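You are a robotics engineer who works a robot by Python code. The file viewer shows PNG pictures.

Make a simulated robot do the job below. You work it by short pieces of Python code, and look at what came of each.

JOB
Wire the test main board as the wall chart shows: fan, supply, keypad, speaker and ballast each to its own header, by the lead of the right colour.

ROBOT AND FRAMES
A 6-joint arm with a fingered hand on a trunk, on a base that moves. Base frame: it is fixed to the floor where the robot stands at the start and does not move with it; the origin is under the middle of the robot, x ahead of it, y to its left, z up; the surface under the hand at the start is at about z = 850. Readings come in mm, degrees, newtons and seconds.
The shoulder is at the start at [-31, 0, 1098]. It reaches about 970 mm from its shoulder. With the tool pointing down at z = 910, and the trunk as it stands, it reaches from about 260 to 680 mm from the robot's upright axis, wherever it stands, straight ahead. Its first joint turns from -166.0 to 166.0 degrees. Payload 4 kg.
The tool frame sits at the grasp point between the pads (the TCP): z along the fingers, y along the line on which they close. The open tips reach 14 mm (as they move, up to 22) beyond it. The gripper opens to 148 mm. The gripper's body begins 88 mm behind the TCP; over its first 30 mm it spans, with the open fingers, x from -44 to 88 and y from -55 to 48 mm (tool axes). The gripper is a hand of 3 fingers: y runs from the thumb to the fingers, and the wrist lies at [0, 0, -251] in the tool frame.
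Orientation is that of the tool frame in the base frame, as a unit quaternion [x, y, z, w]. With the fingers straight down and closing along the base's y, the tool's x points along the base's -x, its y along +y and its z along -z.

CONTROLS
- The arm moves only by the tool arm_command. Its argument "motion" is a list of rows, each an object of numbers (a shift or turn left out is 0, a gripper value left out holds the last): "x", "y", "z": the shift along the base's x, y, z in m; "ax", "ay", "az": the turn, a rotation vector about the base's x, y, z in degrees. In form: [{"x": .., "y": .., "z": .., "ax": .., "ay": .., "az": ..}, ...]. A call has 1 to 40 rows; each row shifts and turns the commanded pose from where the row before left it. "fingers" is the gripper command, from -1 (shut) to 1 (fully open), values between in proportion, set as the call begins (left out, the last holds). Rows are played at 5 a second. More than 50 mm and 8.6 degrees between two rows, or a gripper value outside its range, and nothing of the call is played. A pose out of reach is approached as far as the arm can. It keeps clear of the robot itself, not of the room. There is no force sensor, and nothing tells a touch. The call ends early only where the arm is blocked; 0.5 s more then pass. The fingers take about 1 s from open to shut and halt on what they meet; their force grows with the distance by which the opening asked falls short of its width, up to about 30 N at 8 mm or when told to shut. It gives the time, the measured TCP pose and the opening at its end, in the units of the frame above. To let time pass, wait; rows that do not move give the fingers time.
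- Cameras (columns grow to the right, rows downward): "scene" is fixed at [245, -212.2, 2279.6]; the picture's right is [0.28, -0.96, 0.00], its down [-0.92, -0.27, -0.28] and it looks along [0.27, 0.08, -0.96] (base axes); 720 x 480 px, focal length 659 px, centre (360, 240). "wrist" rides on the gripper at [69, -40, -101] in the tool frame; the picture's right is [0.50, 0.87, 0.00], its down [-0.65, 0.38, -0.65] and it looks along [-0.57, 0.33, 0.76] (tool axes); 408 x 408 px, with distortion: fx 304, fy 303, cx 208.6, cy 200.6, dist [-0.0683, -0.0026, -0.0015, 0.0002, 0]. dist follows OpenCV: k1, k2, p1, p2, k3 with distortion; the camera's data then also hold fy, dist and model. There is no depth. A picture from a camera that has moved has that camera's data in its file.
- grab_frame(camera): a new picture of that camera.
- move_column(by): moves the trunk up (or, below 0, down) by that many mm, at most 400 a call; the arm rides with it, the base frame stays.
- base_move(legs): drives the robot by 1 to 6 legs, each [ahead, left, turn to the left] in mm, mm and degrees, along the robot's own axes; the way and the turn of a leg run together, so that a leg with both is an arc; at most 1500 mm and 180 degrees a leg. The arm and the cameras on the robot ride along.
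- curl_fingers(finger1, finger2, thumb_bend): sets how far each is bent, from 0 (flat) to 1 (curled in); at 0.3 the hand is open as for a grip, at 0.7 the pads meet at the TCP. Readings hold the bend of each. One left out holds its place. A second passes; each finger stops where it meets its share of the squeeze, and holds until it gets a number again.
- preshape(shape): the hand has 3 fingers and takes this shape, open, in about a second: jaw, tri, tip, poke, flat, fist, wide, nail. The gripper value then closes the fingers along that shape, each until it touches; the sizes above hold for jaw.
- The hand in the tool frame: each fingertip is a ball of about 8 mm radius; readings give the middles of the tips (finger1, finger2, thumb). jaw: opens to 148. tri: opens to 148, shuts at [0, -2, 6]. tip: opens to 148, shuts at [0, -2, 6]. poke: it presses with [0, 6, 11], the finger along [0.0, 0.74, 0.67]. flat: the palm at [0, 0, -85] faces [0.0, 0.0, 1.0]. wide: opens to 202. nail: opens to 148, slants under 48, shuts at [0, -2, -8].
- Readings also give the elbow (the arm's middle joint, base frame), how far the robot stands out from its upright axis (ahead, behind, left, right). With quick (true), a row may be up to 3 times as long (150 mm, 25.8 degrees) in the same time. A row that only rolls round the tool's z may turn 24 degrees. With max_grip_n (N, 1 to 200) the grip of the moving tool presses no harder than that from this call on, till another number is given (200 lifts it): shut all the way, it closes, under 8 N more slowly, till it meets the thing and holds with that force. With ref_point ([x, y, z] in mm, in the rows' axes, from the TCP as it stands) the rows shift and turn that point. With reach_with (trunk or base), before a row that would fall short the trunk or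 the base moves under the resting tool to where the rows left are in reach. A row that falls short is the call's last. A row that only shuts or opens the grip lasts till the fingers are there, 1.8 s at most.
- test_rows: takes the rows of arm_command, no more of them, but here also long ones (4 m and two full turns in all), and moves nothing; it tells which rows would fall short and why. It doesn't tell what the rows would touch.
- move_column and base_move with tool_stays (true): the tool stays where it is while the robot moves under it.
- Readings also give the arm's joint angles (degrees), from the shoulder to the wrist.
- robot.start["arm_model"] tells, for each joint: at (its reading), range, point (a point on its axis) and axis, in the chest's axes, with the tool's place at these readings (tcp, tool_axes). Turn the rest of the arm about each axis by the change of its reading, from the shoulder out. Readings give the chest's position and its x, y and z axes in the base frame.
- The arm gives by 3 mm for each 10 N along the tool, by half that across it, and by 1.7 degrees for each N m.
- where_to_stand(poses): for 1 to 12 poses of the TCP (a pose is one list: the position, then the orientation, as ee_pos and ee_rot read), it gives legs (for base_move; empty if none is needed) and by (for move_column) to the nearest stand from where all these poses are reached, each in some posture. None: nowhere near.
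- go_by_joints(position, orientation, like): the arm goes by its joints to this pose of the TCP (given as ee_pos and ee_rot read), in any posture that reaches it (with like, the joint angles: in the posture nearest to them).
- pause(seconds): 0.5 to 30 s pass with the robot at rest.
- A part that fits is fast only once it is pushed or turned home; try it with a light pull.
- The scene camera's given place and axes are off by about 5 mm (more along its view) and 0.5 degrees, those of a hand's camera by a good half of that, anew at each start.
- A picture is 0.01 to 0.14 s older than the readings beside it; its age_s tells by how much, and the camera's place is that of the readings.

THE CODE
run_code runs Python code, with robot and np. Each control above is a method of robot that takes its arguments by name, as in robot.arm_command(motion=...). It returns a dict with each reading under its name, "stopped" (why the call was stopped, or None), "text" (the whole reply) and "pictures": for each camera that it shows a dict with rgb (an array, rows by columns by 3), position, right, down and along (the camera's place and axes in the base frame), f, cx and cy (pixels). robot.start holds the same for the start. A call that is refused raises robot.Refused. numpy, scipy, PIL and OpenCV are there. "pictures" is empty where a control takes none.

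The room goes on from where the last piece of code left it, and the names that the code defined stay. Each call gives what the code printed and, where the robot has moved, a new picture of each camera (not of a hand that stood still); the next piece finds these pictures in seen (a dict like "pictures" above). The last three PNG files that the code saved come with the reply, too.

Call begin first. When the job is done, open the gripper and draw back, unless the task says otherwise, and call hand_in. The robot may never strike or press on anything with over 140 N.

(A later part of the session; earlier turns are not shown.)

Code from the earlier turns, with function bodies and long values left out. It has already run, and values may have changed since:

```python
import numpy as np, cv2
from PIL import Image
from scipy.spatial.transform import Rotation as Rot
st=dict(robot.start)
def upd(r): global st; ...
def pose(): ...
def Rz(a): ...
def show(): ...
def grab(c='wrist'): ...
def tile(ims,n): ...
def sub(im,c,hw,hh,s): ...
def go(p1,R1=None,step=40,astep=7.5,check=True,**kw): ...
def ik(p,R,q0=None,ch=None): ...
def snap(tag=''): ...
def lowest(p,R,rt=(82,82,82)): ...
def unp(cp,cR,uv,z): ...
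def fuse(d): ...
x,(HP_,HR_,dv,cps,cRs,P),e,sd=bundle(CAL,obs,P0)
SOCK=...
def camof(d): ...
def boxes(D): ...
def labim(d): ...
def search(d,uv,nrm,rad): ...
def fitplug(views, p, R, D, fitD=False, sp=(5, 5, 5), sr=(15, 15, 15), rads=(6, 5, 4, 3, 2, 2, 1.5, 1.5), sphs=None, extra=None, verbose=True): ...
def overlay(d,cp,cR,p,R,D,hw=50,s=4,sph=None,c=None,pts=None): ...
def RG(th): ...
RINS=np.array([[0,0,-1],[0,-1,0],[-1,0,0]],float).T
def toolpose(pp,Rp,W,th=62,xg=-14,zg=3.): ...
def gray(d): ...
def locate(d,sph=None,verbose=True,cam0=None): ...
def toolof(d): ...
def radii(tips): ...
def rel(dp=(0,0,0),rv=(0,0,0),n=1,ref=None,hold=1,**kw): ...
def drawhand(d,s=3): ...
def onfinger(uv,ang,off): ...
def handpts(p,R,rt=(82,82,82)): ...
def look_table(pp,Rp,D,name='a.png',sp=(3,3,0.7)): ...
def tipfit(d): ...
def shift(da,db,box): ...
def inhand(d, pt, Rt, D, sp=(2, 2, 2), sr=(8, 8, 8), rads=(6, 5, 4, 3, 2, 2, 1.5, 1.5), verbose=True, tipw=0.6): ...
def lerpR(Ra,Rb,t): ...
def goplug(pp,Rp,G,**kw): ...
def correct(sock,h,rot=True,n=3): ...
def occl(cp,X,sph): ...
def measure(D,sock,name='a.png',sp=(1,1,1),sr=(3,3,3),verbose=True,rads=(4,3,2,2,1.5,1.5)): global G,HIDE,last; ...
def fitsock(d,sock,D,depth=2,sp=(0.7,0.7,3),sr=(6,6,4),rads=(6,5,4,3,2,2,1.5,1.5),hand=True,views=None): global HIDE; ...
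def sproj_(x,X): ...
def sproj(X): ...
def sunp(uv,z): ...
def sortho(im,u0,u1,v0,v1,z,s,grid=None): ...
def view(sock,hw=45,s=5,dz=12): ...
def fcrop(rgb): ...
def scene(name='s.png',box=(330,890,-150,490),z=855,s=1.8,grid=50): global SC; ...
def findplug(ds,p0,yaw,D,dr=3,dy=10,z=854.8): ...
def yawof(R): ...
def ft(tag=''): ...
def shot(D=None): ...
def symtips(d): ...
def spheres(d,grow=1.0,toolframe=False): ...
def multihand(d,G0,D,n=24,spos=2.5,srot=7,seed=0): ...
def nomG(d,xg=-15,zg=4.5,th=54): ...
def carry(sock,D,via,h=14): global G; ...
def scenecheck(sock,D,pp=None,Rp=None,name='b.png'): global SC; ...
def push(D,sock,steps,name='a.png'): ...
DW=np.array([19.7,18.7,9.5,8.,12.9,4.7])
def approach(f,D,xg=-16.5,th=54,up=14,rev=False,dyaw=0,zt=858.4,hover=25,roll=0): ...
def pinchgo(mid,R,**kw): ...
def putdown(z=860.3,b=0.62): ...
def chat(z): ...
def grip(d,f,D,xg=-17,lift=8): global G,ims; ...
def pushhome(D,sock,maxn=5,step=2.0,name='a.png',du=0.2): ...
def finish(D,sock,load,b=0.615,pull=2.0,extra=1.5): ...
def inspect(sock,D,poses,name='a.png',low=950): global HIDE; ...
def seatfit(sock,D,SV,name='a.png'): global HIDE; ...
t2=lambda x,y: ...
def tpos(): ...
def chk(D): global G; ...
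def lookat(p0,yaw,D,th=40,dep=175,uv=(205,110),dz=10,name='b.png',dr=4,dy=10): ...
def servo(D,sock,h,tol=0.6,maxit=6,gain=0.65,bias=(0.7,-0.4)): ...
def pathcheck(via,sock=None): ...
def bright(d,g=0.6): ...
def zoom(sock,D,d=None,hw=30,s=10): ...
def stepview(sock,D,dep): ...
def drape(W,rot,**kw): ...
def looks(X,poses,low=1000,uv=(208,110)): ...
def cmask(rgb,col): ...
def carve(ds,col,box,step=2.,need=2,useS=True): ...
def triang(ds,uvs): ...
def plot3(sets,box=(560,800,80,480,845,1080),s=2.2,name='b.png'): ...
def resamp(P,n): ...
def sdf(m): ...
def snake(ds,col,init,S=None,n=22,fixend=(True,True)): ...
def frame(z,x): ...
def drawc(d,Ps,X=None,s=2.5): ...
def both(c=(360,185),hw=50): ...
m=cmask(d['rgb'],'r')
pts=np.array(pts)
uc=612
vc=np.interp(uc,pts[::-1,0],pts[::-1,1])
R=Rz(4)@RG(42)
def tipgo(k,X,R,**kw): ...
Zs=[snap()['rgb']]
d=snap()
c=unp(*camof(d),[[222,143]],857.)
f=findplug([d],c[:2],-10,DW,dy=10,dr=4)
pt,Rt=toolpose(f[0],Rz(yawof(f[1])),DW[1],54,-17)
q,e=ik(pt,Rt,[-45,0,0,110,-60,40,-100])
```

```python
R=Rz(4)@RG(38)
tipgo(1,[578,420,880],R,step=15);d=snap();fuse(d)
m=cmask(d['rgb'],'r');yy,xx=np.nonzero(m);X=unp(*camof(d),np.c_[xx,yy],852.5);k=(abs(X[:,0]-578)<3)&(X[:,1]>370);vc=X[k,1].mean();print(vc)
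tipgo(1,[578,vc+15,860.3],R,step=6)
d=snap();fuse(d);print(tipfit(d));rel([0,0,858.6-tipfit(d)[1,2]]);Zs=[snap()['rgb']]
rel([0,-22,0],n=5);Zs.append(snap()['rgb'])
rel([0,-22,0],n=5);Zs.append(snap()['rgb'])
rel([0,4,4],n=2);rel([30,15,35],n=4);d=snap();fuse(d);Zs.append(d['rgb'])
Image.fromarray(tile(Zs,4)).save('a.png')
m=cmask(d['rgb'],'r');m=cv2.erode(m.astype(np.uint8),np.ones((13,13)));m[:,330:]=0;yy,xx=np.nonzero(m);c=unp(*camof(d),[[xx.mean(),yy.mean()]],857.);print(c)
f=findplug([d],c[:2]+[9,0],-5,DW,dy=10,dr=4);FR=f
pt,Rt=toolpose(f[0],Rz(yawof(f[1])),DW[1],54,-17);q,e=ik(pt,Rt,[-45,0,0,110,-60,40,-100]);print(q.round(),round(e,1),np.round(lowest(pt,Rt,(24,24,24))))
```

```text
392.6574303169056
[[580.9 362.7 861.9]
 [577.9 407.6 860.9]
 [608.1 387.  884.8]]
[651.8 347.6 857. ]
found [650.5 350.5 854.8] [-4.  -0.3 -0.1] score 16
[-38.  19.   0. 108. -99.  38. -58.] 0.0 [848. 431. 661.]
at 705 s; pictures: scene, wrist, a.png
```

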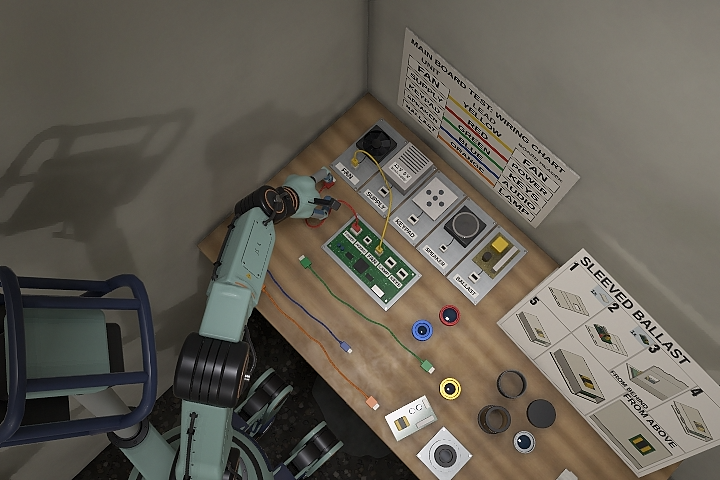

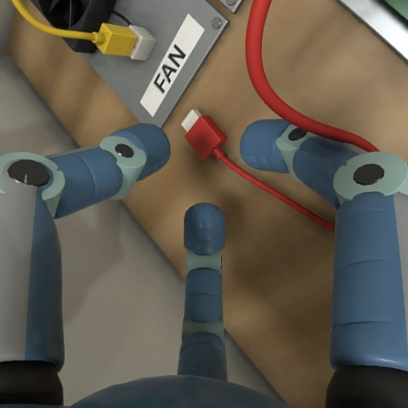

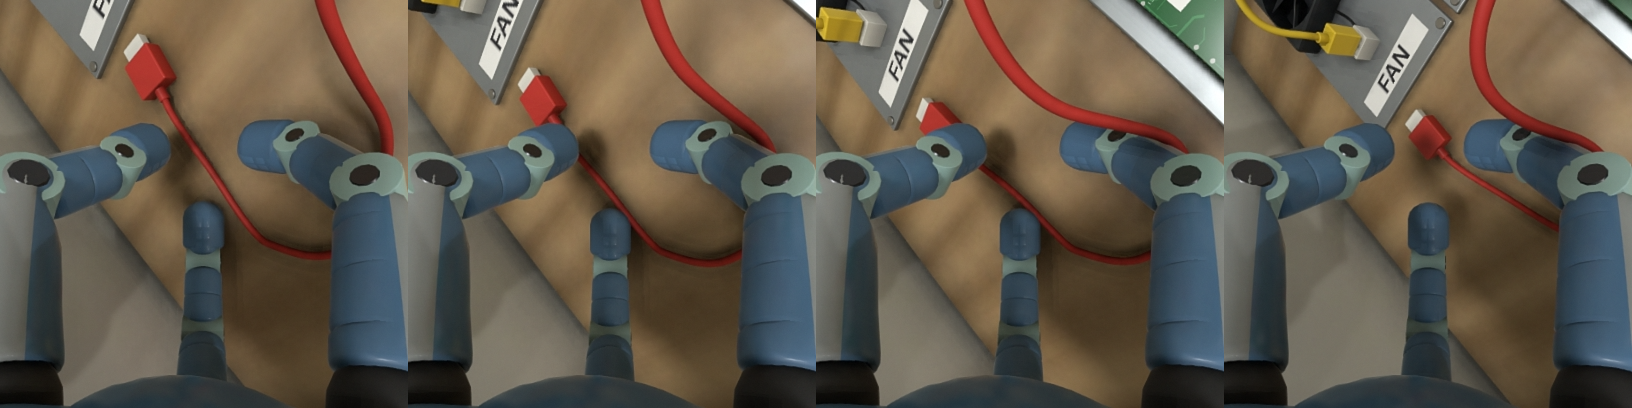

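```python
c=unp(*camof(d),[[199,123]],857.);print(c)
f=findplug([d],c[:2],3,DW,dy=10,dr=3);FR=f
pt,Rt=toolpose(f[0],Rz(yawof(f[1])),DW[1],54,-17);q,e=ik(pt,Rt,[-45,0,0,110,-60,40,-100]);print(q.round(),round(e,1),np.round(lowest(pt,Rt,(24,24,24))))
assert f[3]>45
rel([10,12,0],n=3)
d,f=approach(f,DW,xg=-16.5,th=52,hover=10);show()
```

```text
[656.1 369.5 857. ]
found [658.2 373.7 854.3] [-3.3 -0.8  1.1] score 77
[-39.  22.   0. 104. -97.  38. -61.] 0.0 [847. 451. 669.]
fit: n 69 score 57.4 med 0.16 sd [0.37, 0.36, 0.56, 0.92, 0.68, 0.81]
plug [659.6 374.9 854.6] -8.2 tips [[-16.9, -22.3, 18.8], [-20.9, 17.6, 18.2]] z 873.1 move [  2.8   2.  -10.7]
fit: n 79 score 67.7 med 0.12 sd [0.33, 0.32, 0.47, 0.75, 0.63, 0.63]
plug [661.7 375.4 854.7] -8.8 tips [[-14.7, -21.0, 9.0], [-19.1, 18.8, 8.2]] z 863.1 move [ 0.7  1.1 -4.7]
fit: n 87 score 71.6 med 0.16 sd [0.35, 0.31, 0.47, 0.66, 0.61, 0.6]
plug [661.4 375.3 854.5] -8.8 tips [[-13.8, -19.9, 5.0], [-17.7, 20.5, 4.0]] z 858.8 move [-0.7 -0.1 -0.4]
pos [647.1 376.4 871.5] x [-0.065, -0.998, -0.002] y [-0.617, 0.041, -0.786] z [0.784, -0.05, -0.619] w 31.2 bend [0.62, 0.62, 0.62]
  q [-38.6, 22.0, 0.0, 101.2, -90.9, 36.9, -66.9] out [606.0, 317.0, 360.0, 260.0] elbow [ 249.4  195.7 1233.1]
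at 711 s; pictures: scene, wrist, a.png
```

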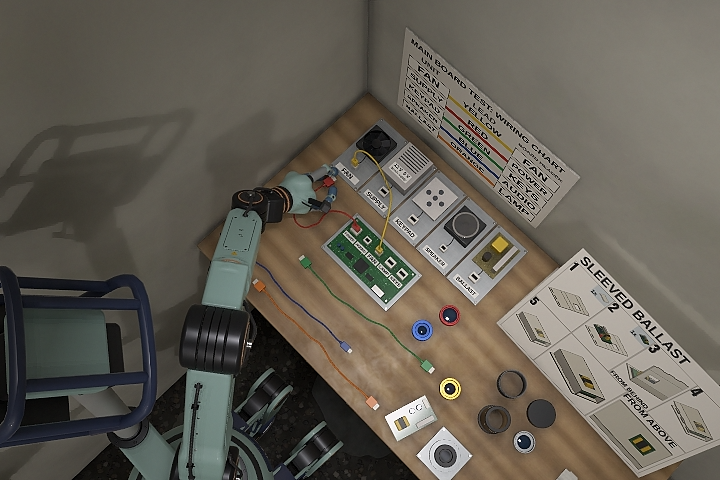

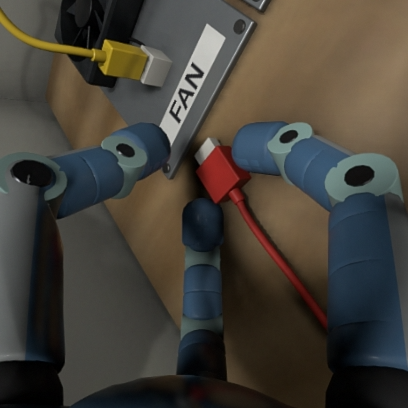

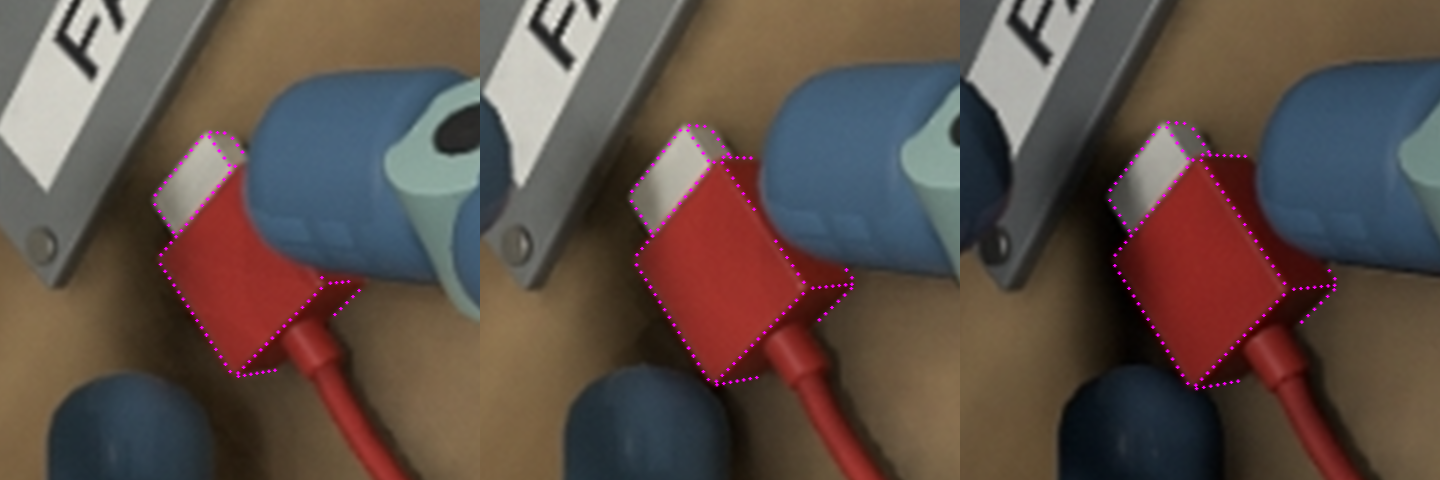

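```python
p,R=pose();mid=p+R@np.array(st['fingertips'])[:2].mean(0)
rel([0,0,1.5]);rel([-0.6,0,0],[0,0,-4.5],n=3,ref=mid-p);rel([0,0,-2.3],hold=2);ims=[];ft('down');shot()
upd(robot.curl_fingers(finger1=0.645,finger2=0.645));ft('touch');d=shot();fuse(d);print(tipfit(d)[:2])
f2=fitplug([(d,*camof(d))],f[0],f[1],DW,sp=(3,3,0.7),sr=(2,2,4),sphs=[spheres(d,0.7)]);print(f2[0],((tipfit(d)-f2[0])@f2[1]).round(1))
Image.fromarray(tile(ims,2)).save('a.png')
```

```text
down tips [[21.9, 11.3, 6.0], [-20.7, 11.0, 6.5]] sep 42.6 [0.61, 0.62, 0.62] z 871.2
touch tips [[16.5, 8.6, 6.5], [-15.3, 7.8, 5.3]] sep 31.8 [0.64, 0.65, 0.62] z 870.2
[[643.5 359.6 859.4]
 [647.7 391.2 860.5]]
fit: n 63 score 53.3 med 0.15 sd [0.46, 0.32, 0.54, 1.2, 0.79, 0.96]
[662.8 374.1 854.6] [[-17.3 -16.6   5.5]
 [-16.9  15.2   6. ]
 [  3.5   0.   30.4]]
at 714 s; pictures: scene, wrist, a.png
```

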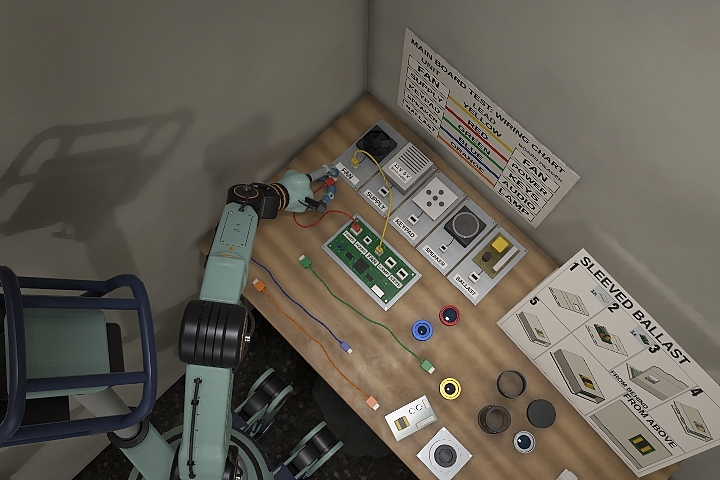

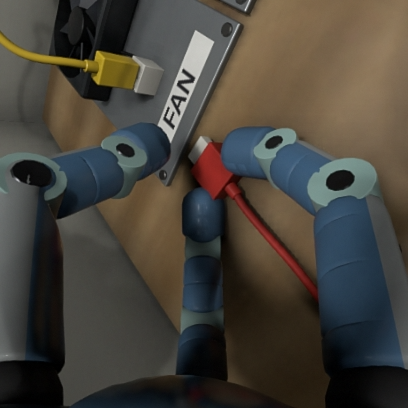

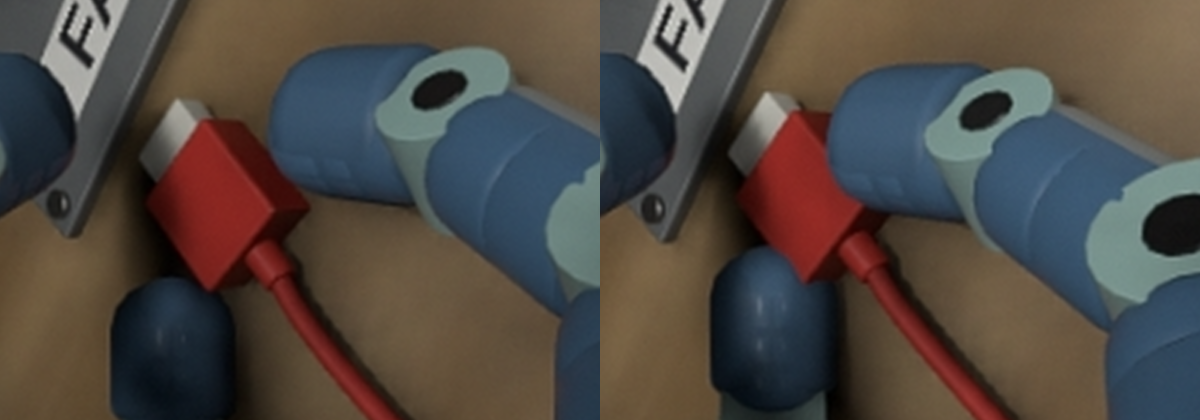

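```python
ims=[]
def tipsrel(f):
    d=shot();fuse(d);f2=fitplug([(d,*camof(d))],f[0],f[1],DW,sp=(2,2,1.0),sr=(4,4,4),sphs=[spheres(d,0.7)],verbose=False);print('    plug',f2[0],Rot.from_matrix(f2[1]).as_euler('ZYX',degrees=True).round(1),((tipfit(d)-f2[0])@f2[1])[:2].round(1).tolist(),round(f2[3]));return f2
rel([0,0,-2],n=2,hold=2);ft('down');f2=tipsrel(f2)
upd(robot.curl_fingers(finger1=0.675,finger2=0.675));ft('medium');f2=tipsrel(f2)
Image.fromarray(tile(ims,2)).save('a.png')
```

```text
down tips [[15.1, 7.3, 6.1], [-15.3, 7.8, 5.3]] sep 30.4 [0.65, 0.65, 0.62] z 868.4
    plug [662.3 374.1 854.1] [-5.8 -1.7  1.7] [[-17.0, -14.8, 6.2], [-16.5, 15.6, 5.2]] 51
medium tips [[14.1, 6.2, 8.3], [-14.7, 6.4, 8.5]] sep 28.8 [0.65, 0.65, 0.62] z 868.2
    plug [665.4 373.4 854.3] [-8.  -0.8  1.3] [[-17.0, -14.5, 4.9], [-16.8, 14.3, 3.9]] 47
at 716 s; pictures: scene, wrist, a.png
```

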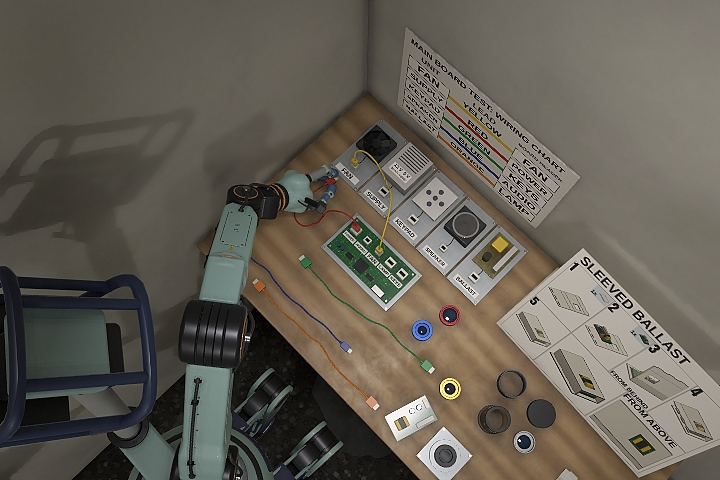

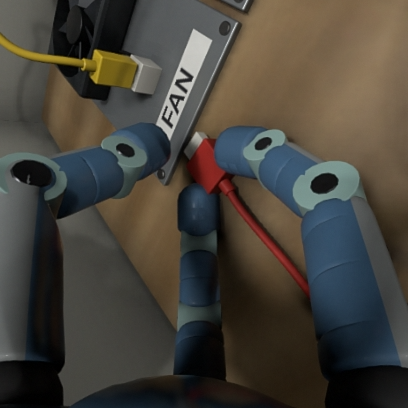

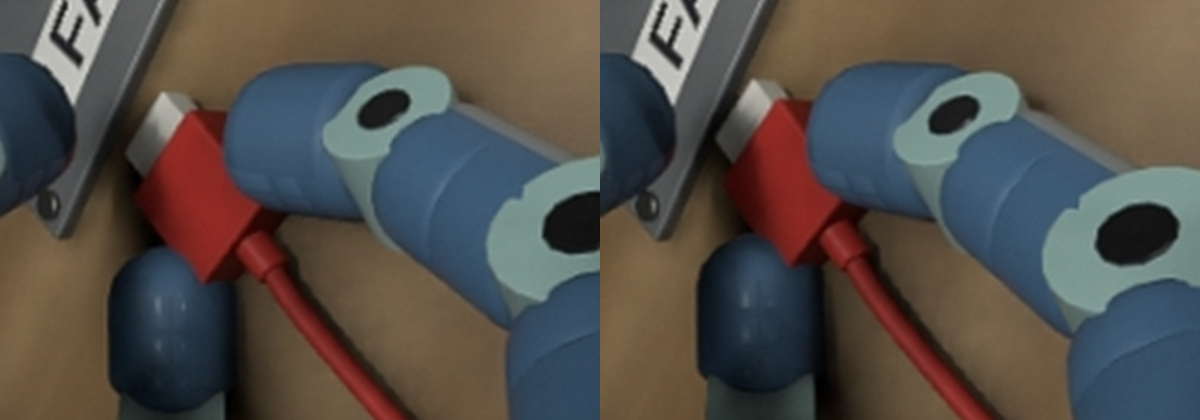

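```python
ims=[]
upd(robot.curl_fingers(finger1=0.69,finger2=0.69));ft('more');shot()
rel([-1,0,9],n=4,hold=2);ft('up');shot()
upd(robot.curl_fingers(finger1=0.71,finger2=0.71));ft('full');d=shot()
g=multihand(d,nomG(d,-16.5,4.5,52),DW);G=g[:2]
ims.append(overlay(d,HP_,HR_,g[0],g[1],DW,50,6,spheres(d,0,True))[90:510])
Image.fromarray(tile(ims,2)).save('a.png')
```

```text
more tips [[10.6, 4.0, 6.7], [-18.4, 5.5, 9.3]] sep 29.2 [0.67, 0.63, 0.62] z 868.5
up tips [[11.2, 5.4, 7.0], [-18.7, 5.0, 9.1]] sep 30.0 [0.68, 0.63, 0.62] z 876.8
full tips [[10.3, 4.1, 6.9], [-17.3, 5.0, 9.4]] sep 27.7 [0.67, 0.63, 0.62] z 876.6
fit: n 50 score 39.4 med 0.24 sd [0.5, 0.24, 0.9, 1.0, 1.79, 1.09]
in hand: tips [[-16.3, -13.8, 3.8], [-16.6, 13.9, 4.2], [-0.3, -4.8, 27.2]] theta 52.2 x_t [0.062, -0.993, -0.098]
at 719 s; pictures: scene, wrist, a.png
```

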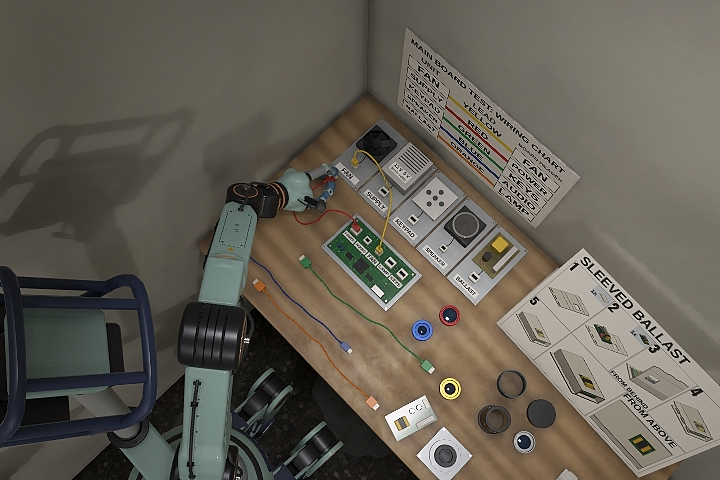

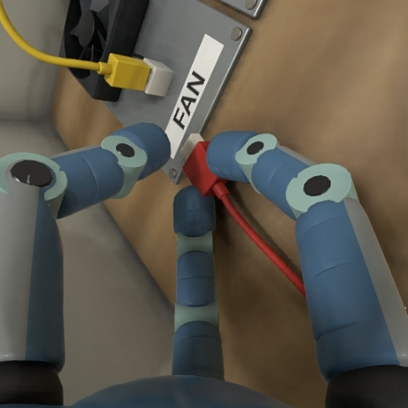

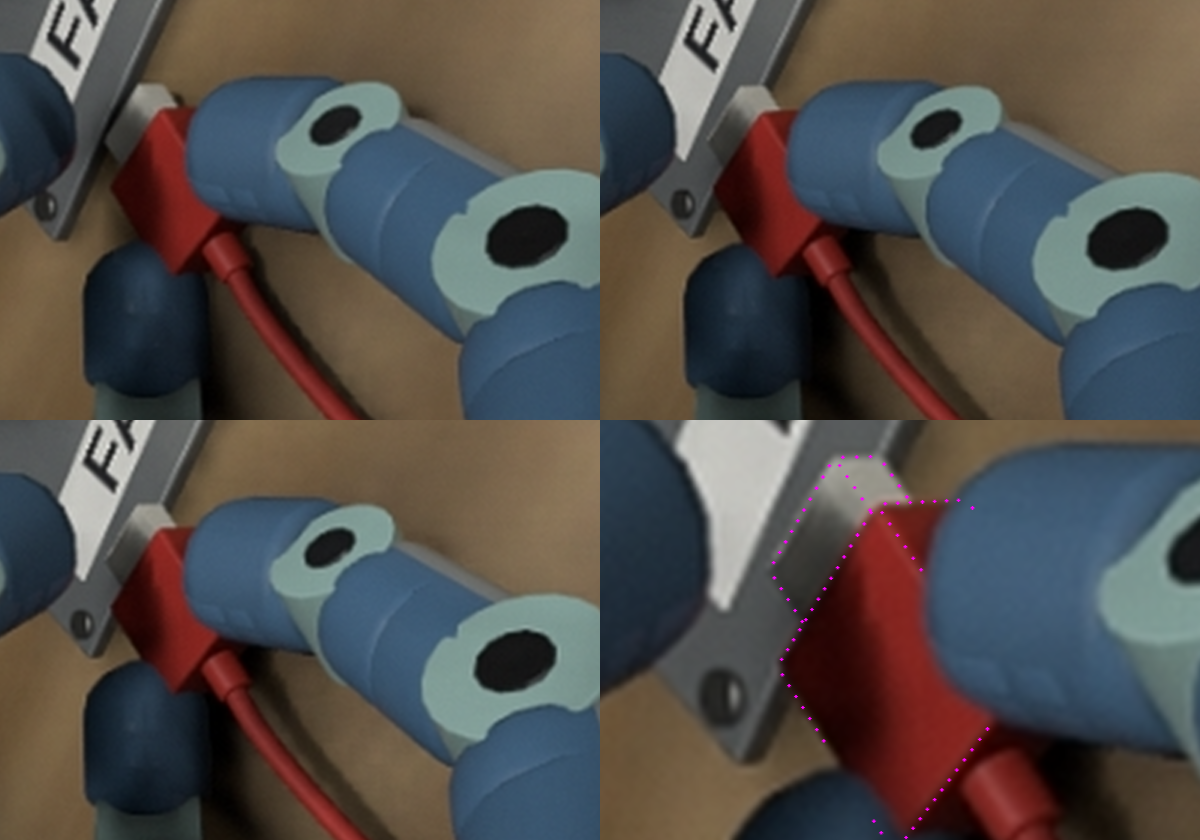

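```python
p,R=pose();Rend=RINS@G[1].T
rv=Rot.from_matrix(Rend@R.T).as_rotvec(degrees=True);print(rv,np.linalg.norm(rv))
if rv[2]>0: rv=rv/np.linalg.norm(rv)*(np.linalg.norm(rv)-360)
print(rv)
Rs=R.copy();Rat=lambda t:Rot.from_rotvec(rv*t,degrees=True).as_matrix()@Rs
via=[(0,[660,372,890]),(0.03,[650,355,945]),(0.2,[650,335,965]),(0.4,[655,325,975]),(0.6,[660,315,975]),(0.8,[670,300,970]),(1,[680,285,960]),(1,[690,272,905]),(1,[721,268,890])]
q=None
for t,pos in via:
    Rt=Rat(t);pt=np.array(pos,float)-Rt@G[0];q,e=ik(pt,Rt,q);print(t,pos,q.round().tolist(),round(e,1),np.round(lowest(pt,Rt,(24,24,24))),Rt[:,2].round(2),(pt+Rt@[69,-40,-103]).round())
```

```text
[ 122.8  -19.1 -124.4] 175.8453882464257
[ 122.8  -19.1 -124.4]
0 [660, 372, 890] [-41.0, 20.0, 0.0, 99.0, -82.0, 43.0, -73.0] 0.0 [881. 467. 667.] [ 0.8 -0.1 -0.6] [575. 313. 998.]
0.03 [650, 355, 945] [-41.0, 14.0, 0.0, 99.0, -76.0, 45.0, -77.0] 0.0 [935. 453. 657.] [ 0.8 -0.1 -0.6] [ 560.  295. 1048.]
0.2 [650, 335, 965] [-41.0, 13.0, 0.0, 96.0, -71.0, 49.0, -53.0] 0.0 [946. 450. 652.] [ 0.8 -0.2 -0.6] [ 533.  281. 1041.]
0.4 [655, 325, 975] [-40.0, 14.0, 0.0, 91.0, -63.0, 52.0, -26.0] 0.0 [955. 452. 665.] [ 0.7 -0.2 -0.7] [ 516.  300. 1025.]
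0.6 [660, 315, 975] [-38.0, 14.0, 0.0, 87.0, -56.0, 53.0, 1.0] 0.0 [965. 443. 679.] [ 0.7 -0.2 -0.7] [ 516.  334. 1014.]
0.8 [670, 300, 970] [-34.0, 14.0, 0.0, 85.0, -48.0, 51.0, 27.0] 0.0 [965. 416. 687.] [ 0.6 -0.2 -0.8] [ 541.  361. 1017.]
1 [680, 285, 960] [-29.0, 13.0, 0.0, 86.0, -42.0, 45.0, 56.0] 0.0 [952. 391. 692.] [ 0.6 -0.1 -0.8] [ 580.  371. 1032.]
1 [690, 272, 905] [-27.0, 16.0, 0.0, 90.0, -46.0, 38.0, 61.0] 0.0 [897. 378. 702.] [ 0.6 -0.1 -0.8] [590. 358. 977.]
1 [721, 268, 890] [-25.0, 21.0, 0.0, 85.0, -44.0, 37.0, 58.0] 0.0 [882. 374. 733.] [ 0.6 -0.1 -0.8] [621. 354. 962.]
at 719 s; pictures: none, as the robot has not moved
```

```python
Zs=[]
for t,pos in via[:7]:
    Rt=Rat(t);go(np.array(pos,float)-Rt@G[0],Rt,step=12,astep=4)
    if t>0.1: Zs.append(snap()['rgb']);ft()
Zs.append(cv2.resize(sub(grab('scene')['rgb'],(345,195),60,60,4),(408,408)))
Image.fromarray(tile(Zs,3)).save('a.png');g=chk(DW)
```

```text
tips [[10.3, 4.1, 6.9], [-17.3, 5.0, 9.4]] sep 27.7 [0.67, 0.63, 0.62] z 978.6
 tips [[10.3, 4.1, 6.9], [-17.3, 5.0, 9.4]] sep 27.7 [0.67, 0.63, 0.62] z 987.7
 tips [[10.3, 4.1, 6.9], [-17.3, 5.0, 9.4]] sep 27.7 [0.68, 0.63, 0.62] z 991.6
 tips [[10.3, 4.1, 6.9], [-17.9, 5.2, 10.0]] sep 28.4 [0.68, 0.63, 0.62] z 987.2
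 tips [[10.3, 4.1, 6.9], [-17.9, 5.2, 10.0]] sep 28.4 [0.68, 0.63, 0.62] z 981.0
fit: n 54 score 43.2 med 0.15 sd [0.47, 0.21, 0.81, 1.02, 1.41, 0.95]
in hand: tips [[-16.1, -14.3, 3.6], [-16.5, 14.1, 4.2], [0.1, -5.5, 27.0]] theta 51.5 x_t [0.073, -0.99, -0.12]
 tips [[10.3, 4.1, 6.9], [-17.9, 5.2, 10.0]] sep 28.4 [0.68, 0.63, 0.62] z 981.0
at 733 s; pictures: scene, wrist, a.png
```

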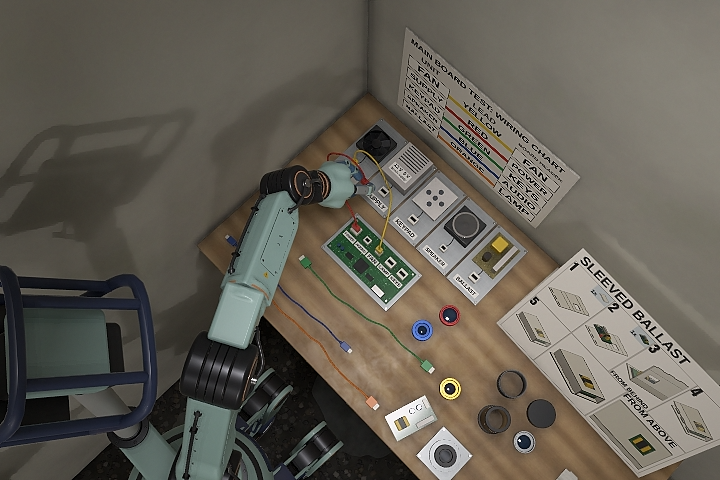

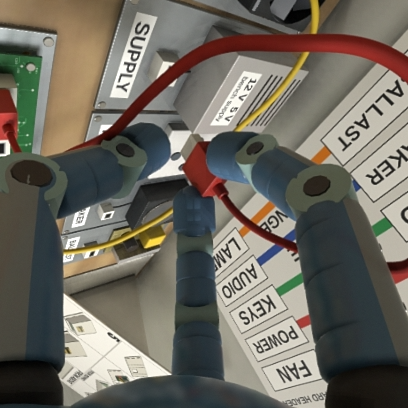

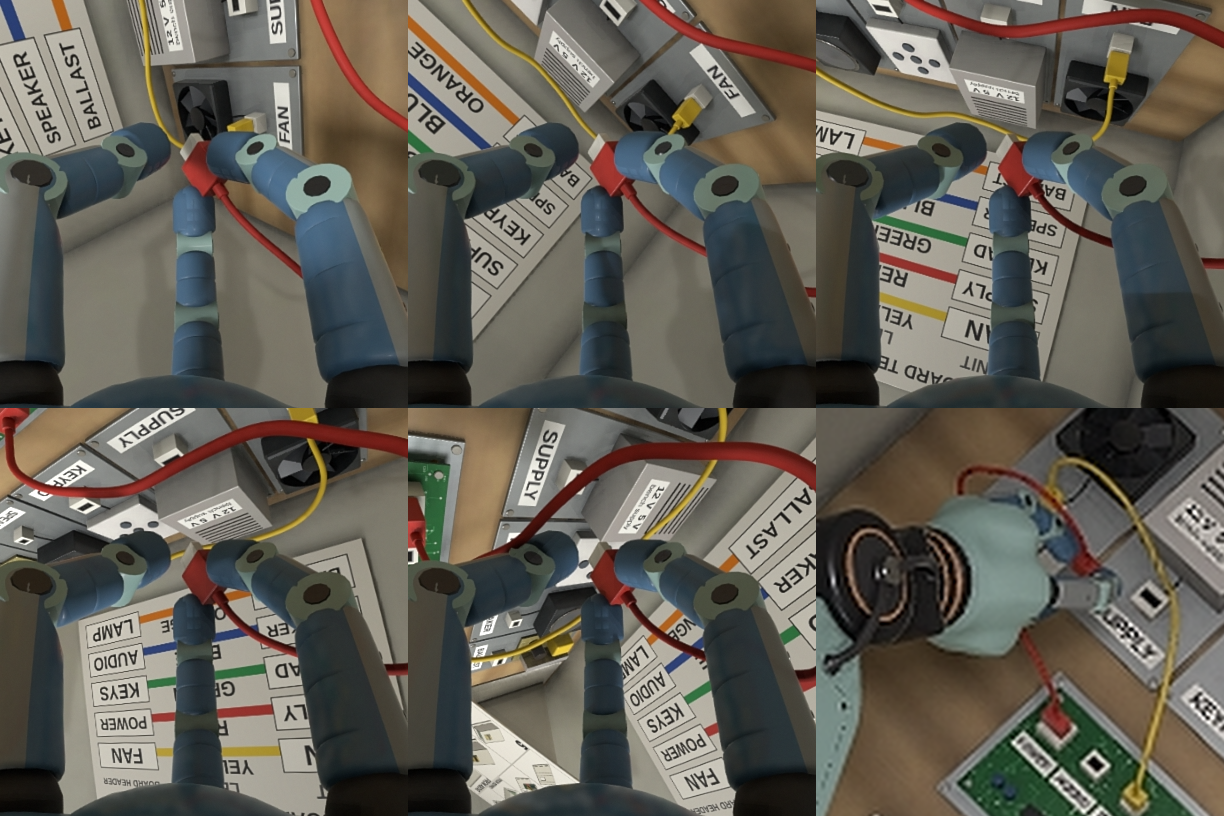

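```python
Zs=[]
for pos in ([700,272,958],[702,270,928],[704,269,900]):
    goplug(pos,RINS,G,step=10,astep=3);Zs.append(snap()['rgb'])
goplug(SOCK['sup']+[0,0,8+14],RINS,G,step=8,astep=3);Zs.append(snap()['rgb'])
measure(DW,'sup',sp=(2,2,2),sr=(5,5,5));Image.fromarray(tile(Zs,4)).save('b.png')
```

```text
locate: n 33 in 28 med 0.15 corr [0.14, 1.17, -0.03, -0.01, -0.02, 0.07] sd [0.19, 0.19, 0.25]
fit: n 51 score 38.1 med 0.19 sd [0.45, 0.22, 0.79, 1.02, 1.36, 0.86]
in hand: tips [[-16.9, -14.3, 3.2], [-16.6, 14.1, 3.3], [-1.7, -5.5, 27.3]] theta 54.6 x_t [0.058, -0.993, -0.099]
nose-socket [2.73, -1.17, 15.35] turn [1.3, 3.2, 0.5] score 38 nloc 28 tool [710.8, 272.3, 910.5] G [-2.7, -2.5, 23.9]
at 737 s; pictures: scene, wrist, a.png, b.png
```

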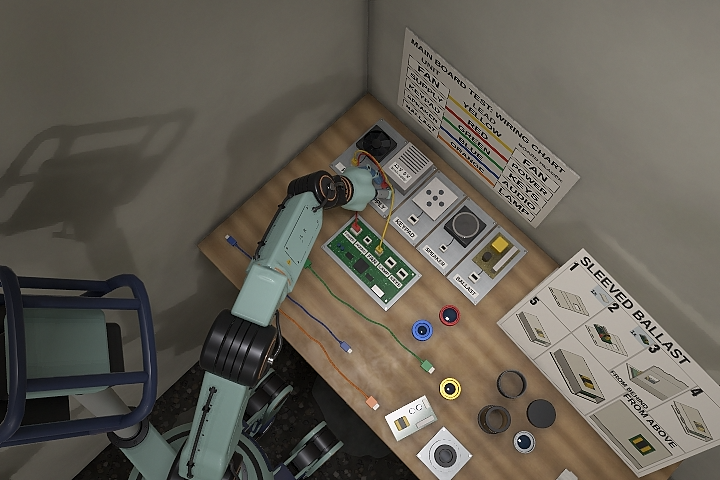

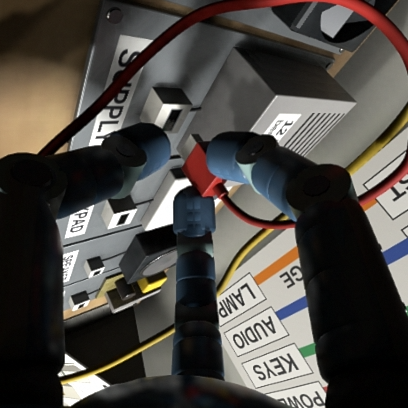

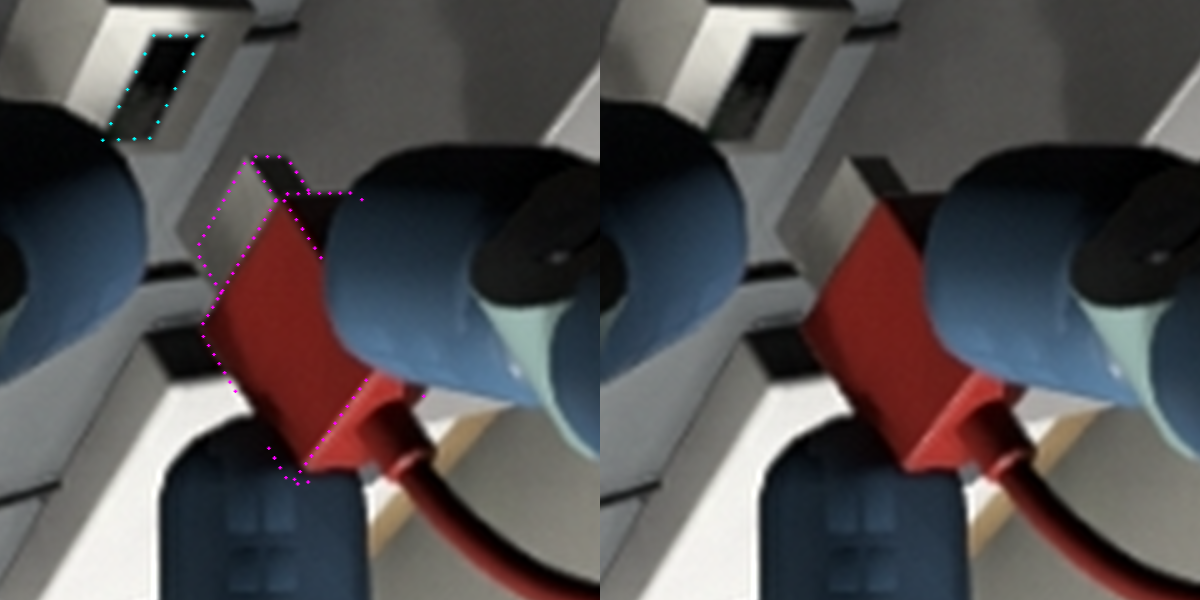

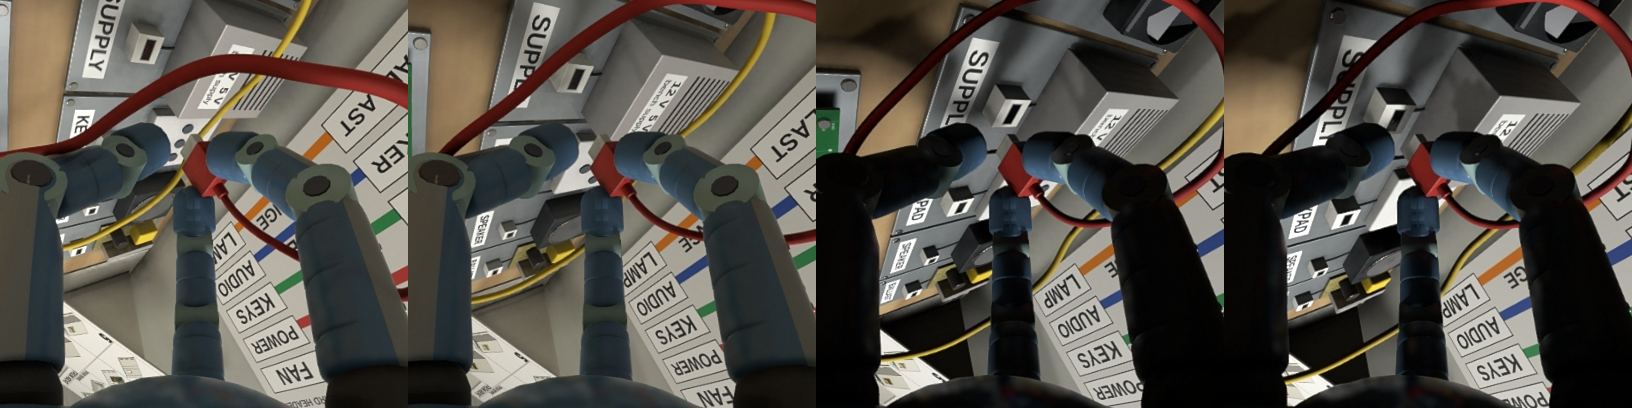

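```python
def rayin(D,sock,ss=(-6,-3,0,2),tol=0.55,bias=(0,-0.15)):
    Zs=[]
    for s in ss:
        for i in range(5):
            cam=camof(last['d'])[0];ray=last['nose']-cam;ray/=np.linalg.norm(ray)
            e=SOCK[sock]+[bias[0],bias[1],0]+s*ray-last['nose'];ep=e-ray*(e@ray)
            if np.linalg.norm(ep)<(tol if s>-5 else 1.0) and abs(e@ray)<1.2: break
            if s>0 and i>=2: break
            rel(ep*0.7+ray*(e@ray)*0.9,n=2,hold=2);measure(D,sock,None,verbose=False,sr=(1,1,1),sp=(.4,.4,.4))
        Zs.append(zoom(sock,D));print(' s',s,'ray',ray.round(2))
    return Zs
correct('sup',7,n=4);measure(DW,'sup',None,verbose=False,sr=(2,2,2),sp=(.6,.6,.6))
Zs=rayin(DW,'sup',(-6,-3,0));Image.fromarray(tile(Zs,3)).save('a.png')
```

```text
nose-socket [-0.45, -0.14, 7.26] turn [0.1, 0.3, 0.7] score 39 nloc 55 tool [709.1, 272.6, 903.2] G [-2.7, -2.5, 23.9]
nose-socket [-3.07, 2.44, 3.36] turn [0.1, 0.2, 0.5] score 40 nloc 63 tool [706.4, 275.1, 899.4] G [-2.6, -2.5, 24.0]
 s -6 ray [ 0.6 -0.6 -0.6]
nose-socket [-1.81, 1.1, 2.45] turn [0.0, -0.1, 0.4] score 40 nloc 61 tool [707.7, 273.8, 898.5] G [-2.7, -2.5, 24.1]
nose-socket [-1.69, 1.0, 2.31] turn [-0.0, -0.1, 0.3] score 40 nloc 51 tool [707.8, 273.7, 898.4] G [-2.7, -2.5, 24.1]
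nose-socket [-2.34, 1.63, 1.38] turn [-0.1, 0.3, 0.3] score 38 nloc 57 tool [707.0, 274.4, 897.4] G [-2.7, -2.4, 24.1]
nose-socket [-2.0, 1.29, 2.66] turn [-0.2, 0.1, 0.2] score 40 nloc 63 tool [707.4, 273.9, 898.8] G [-2.7, -2.5, 24.1]
nose-socket [-1.17, 1.94, 1.19] turn [-0.3, 0.4, 0.1] score 34 nloc 55 tool [708.1, 274.6, 897.2] G [-2.7, -2.4, 24.1]
 s -3 ray [ 0.6 -0.6 -0.6]
nose-socket [0.15, -0.25, 1.2] turn [-0.2, 0.5, 0.1] score 35 nloc 57 tool [709.4, 272.4, 897.2] G [-2.7, -2.4, 24.1]
nose-socket [0.61, -0.08, 0.5] turn [-0.6, 0.8, 0.1] score 32 nloc 53 tool [709.4, 272.5, 896.4] G [-2.6, -1.9, 24.2]
nose-socket [0.21, 0.33, 0.02] turn [-0.9, 0.4, -0.0] score 34 nloc 57 tool [708.8, 272.9, 895.5] G [-2.6, -1.4, 24.1]
 s 0 ray [ 0.6 -0.6 -0.6]
at 746 s; pictures: scene, wrist, a.png
```

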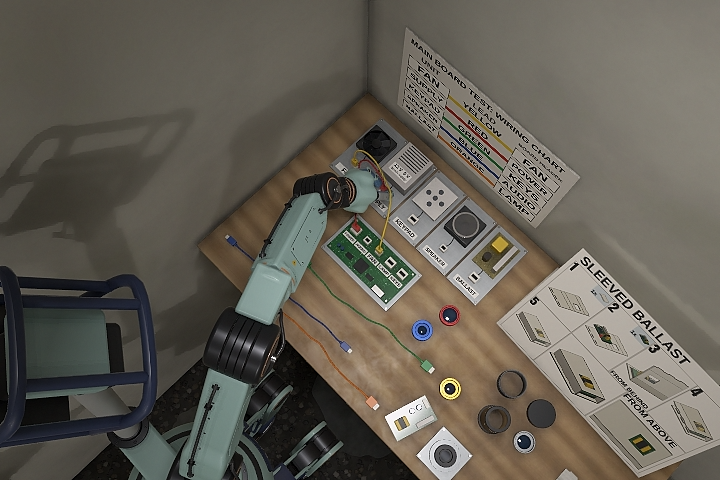

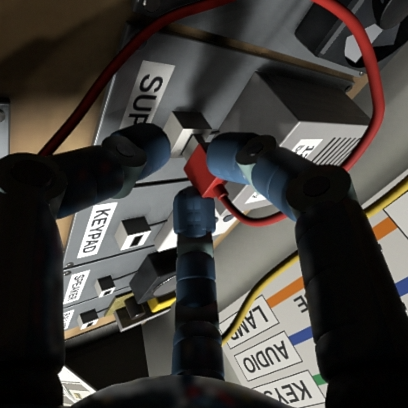

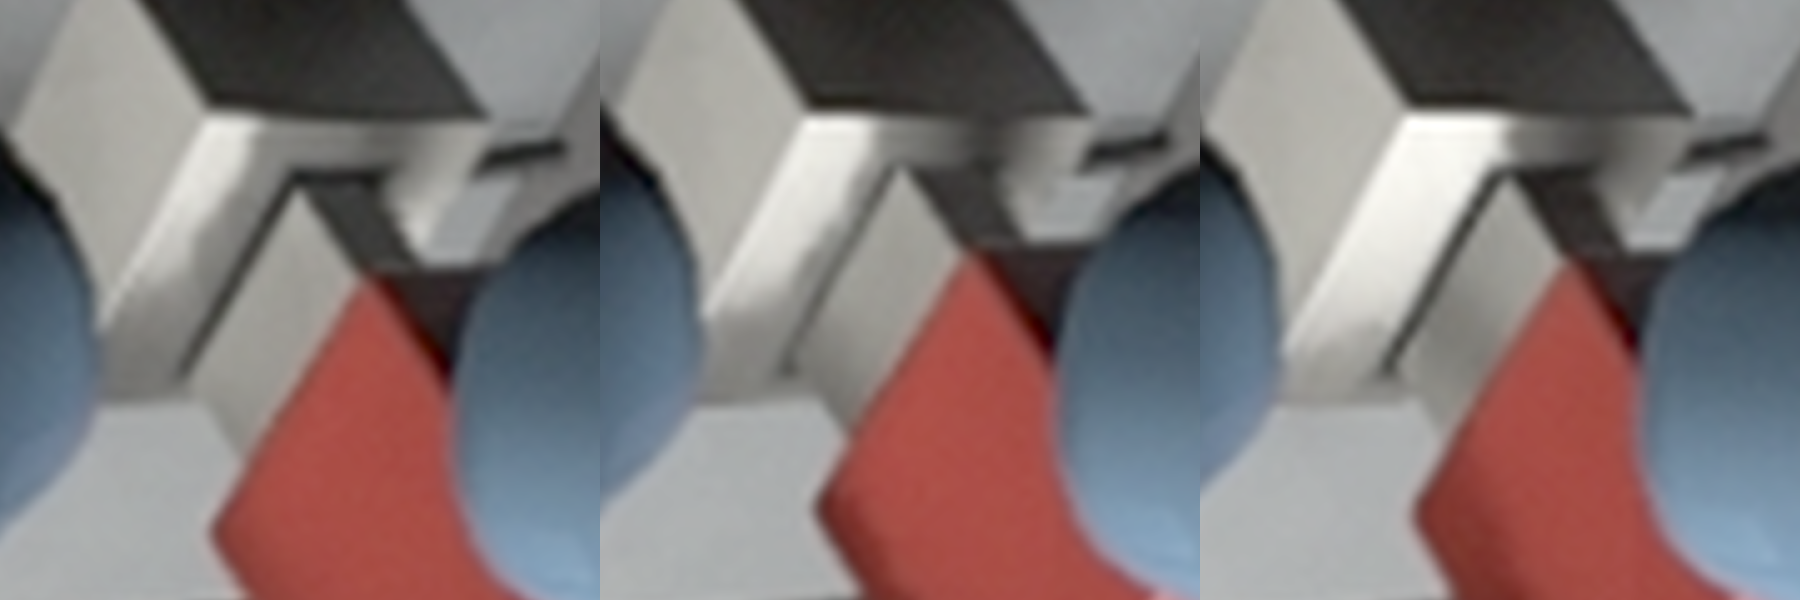

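```python
Zs=[zoom('sup',DW)];z_start=last['p'][2]
for dp in ([0.4,-0.4,-1.5],[0.3,-0.2,-1.5],[0.3,0,-1.5]):
    rel(dp,n=2,hold=2);measure(DW,'sup',None,verbose=False,sr=(2,2,2),sp=(.5,.5,.5));Zs.append(zoom('sup',DW));ft()
Image.fromarray(tile(Zs,2)).save('a.png')
```

```text
nose-socket [1.14, 0.41, -0.8] turn [-1.1, 1.8, -0.4] score 35 nloc 60 tool [709.7, 273.1, 894.7] G [-2.8, -1.7, 24.0]
 tips [[10.7, 5.3, 6.8], [-19.1, 5.0, 9.2]] sep 29.9 [0.68, 0.63, 0.62] z 894.4
nose-socket [1.06, 0.24, -1.36] turn [-1.4, 2.5, -0.2] score 32 nloc 60 tool [709.2, 272.9, 893.7] G [-2.8, -1.2, 23.9]
 tips [[10.7, 5.3, 6.8], [-19.1, 5.0, 9.2]] sep 29.9 [0.68, 0.63, 0.62] z 893.9
nose-socket [1.15, -0.23, -1.77] turn [-2.2, 2.8, 0.6] score 32 nloc 57 tool [709.1, 272.3, 892.9] G [-2.8, -0.8, 23.6]
 tips [[10.7, 5.3, 6.8], [-19.1, 5.0, 9.2]] sep 29.9 [0.68, 0.62, 0.62] z 893.8
at 749 s; pictures: scene, wrist, a.png
```

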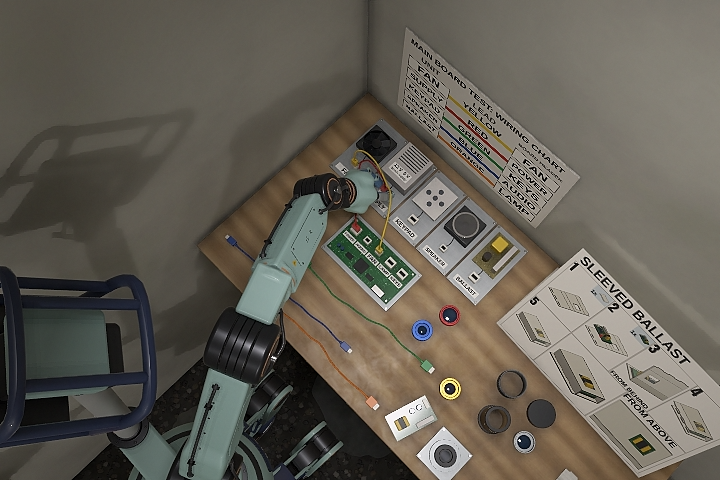

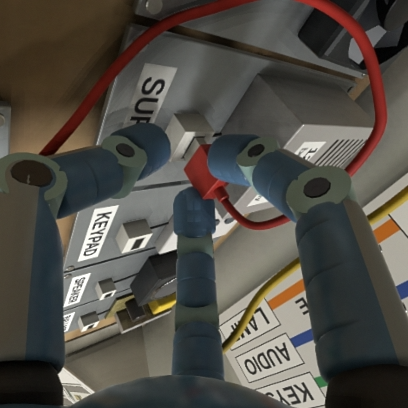

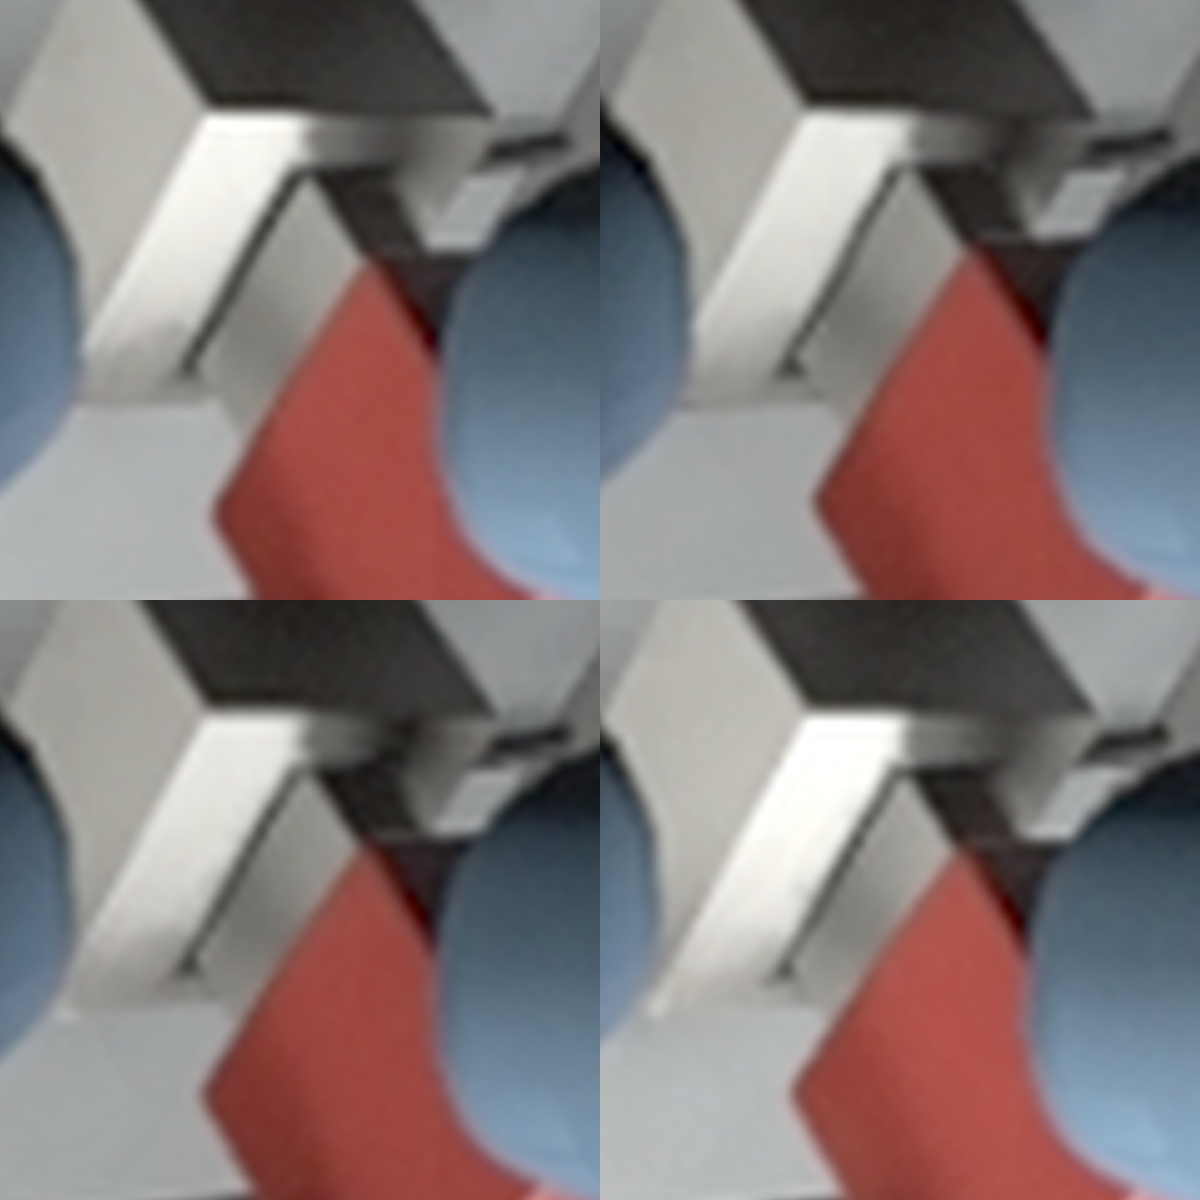

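```python
def pushon(D,sock,n=4,stop=7.3,step=1.5,name='a.png'):
    Zs=[last['raw']];g0=G[0][2];tot=0
    for i in range(n):
        rv=last['rv'];dp=[np.clip(0.2+rv[1]*0.18,-.6,.9),np.clip(-rv[0]*0.18,-.7,.7),-step]
        rel(dp,n=2,hold=2);tot+=step;measure(D,sock,None,verbose=False,sr=(2.5,2.5,2.5),sp=(.7,.7,.7));Zs.append(last['raw']);ft('   ')
        if SOCK[sock][2]-last['nose'][2]>stop or last['score']<8 or abs(last['rv'][:2]).max()>8 or g0-G[0][2]>2.2: break
    Image.fromarray((255*(tile(Zs,3)/255.)**0.7).astype(np.uint8)).save(name);return tot
tot=4.5+pushon(DW,'sup',4);print(tot,z_start-last['p'][2])
```

```text
nose-socket [1.41, -0.11, -2.76] turn [-3.3, 1.9, 0.4] score 30 nloc 56 tool [709.5, 272.7, 891.5] G [-3.3, -0.6, 23.3]
    tips [[9.4, 6.1, 7.0], [-20.0, 5.6, 10.0]] sep 29.6 [0.68, 0.62, 0.62] z 891.4
nose-socket [1.59, -0.25, -3.25] turn [-3.5, 1.1, 0.2] score 30 nloc 55 tool [710.0, 272.6, 891.0] G [-3.4, -0.7, 23.2]
    tips [[9.4, 6.1, 7.0], [-20.0, 5.6, 10.0]] sep 29.6 [0.68, 0.62, 0.62] z 890.9
nose-socket [1.39, -0.04, -3.76] turn [-2.8, 0.5, -0.3] score 29 nloc 55 tool [710.2, 273.3, 890.0] G [-3.8, -0.7, 22.7]
    tips [[9.4, 6.1, 7.0], [-20.0, 5.6, 10.0]] sep 29.6 [0.68, 0.62, 0.62] z 889.9
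nose-socket [1.24, 0.08, -3.95] turn [-2.8, 0.9, -0.3] score 27 nloc 58 tool [709.9, 273.5, 889.4] G [-3.8, -0.4, 22.4]
    tips [[9.4, 6.1, 7.0], [-20.0, 5.6, 10.0]] sep 29.6 [0.68, 0.62, 0.62] z 889.4
10.5 6.086758308315098
at 753 s; pictures: scene, wrist, a.png
```

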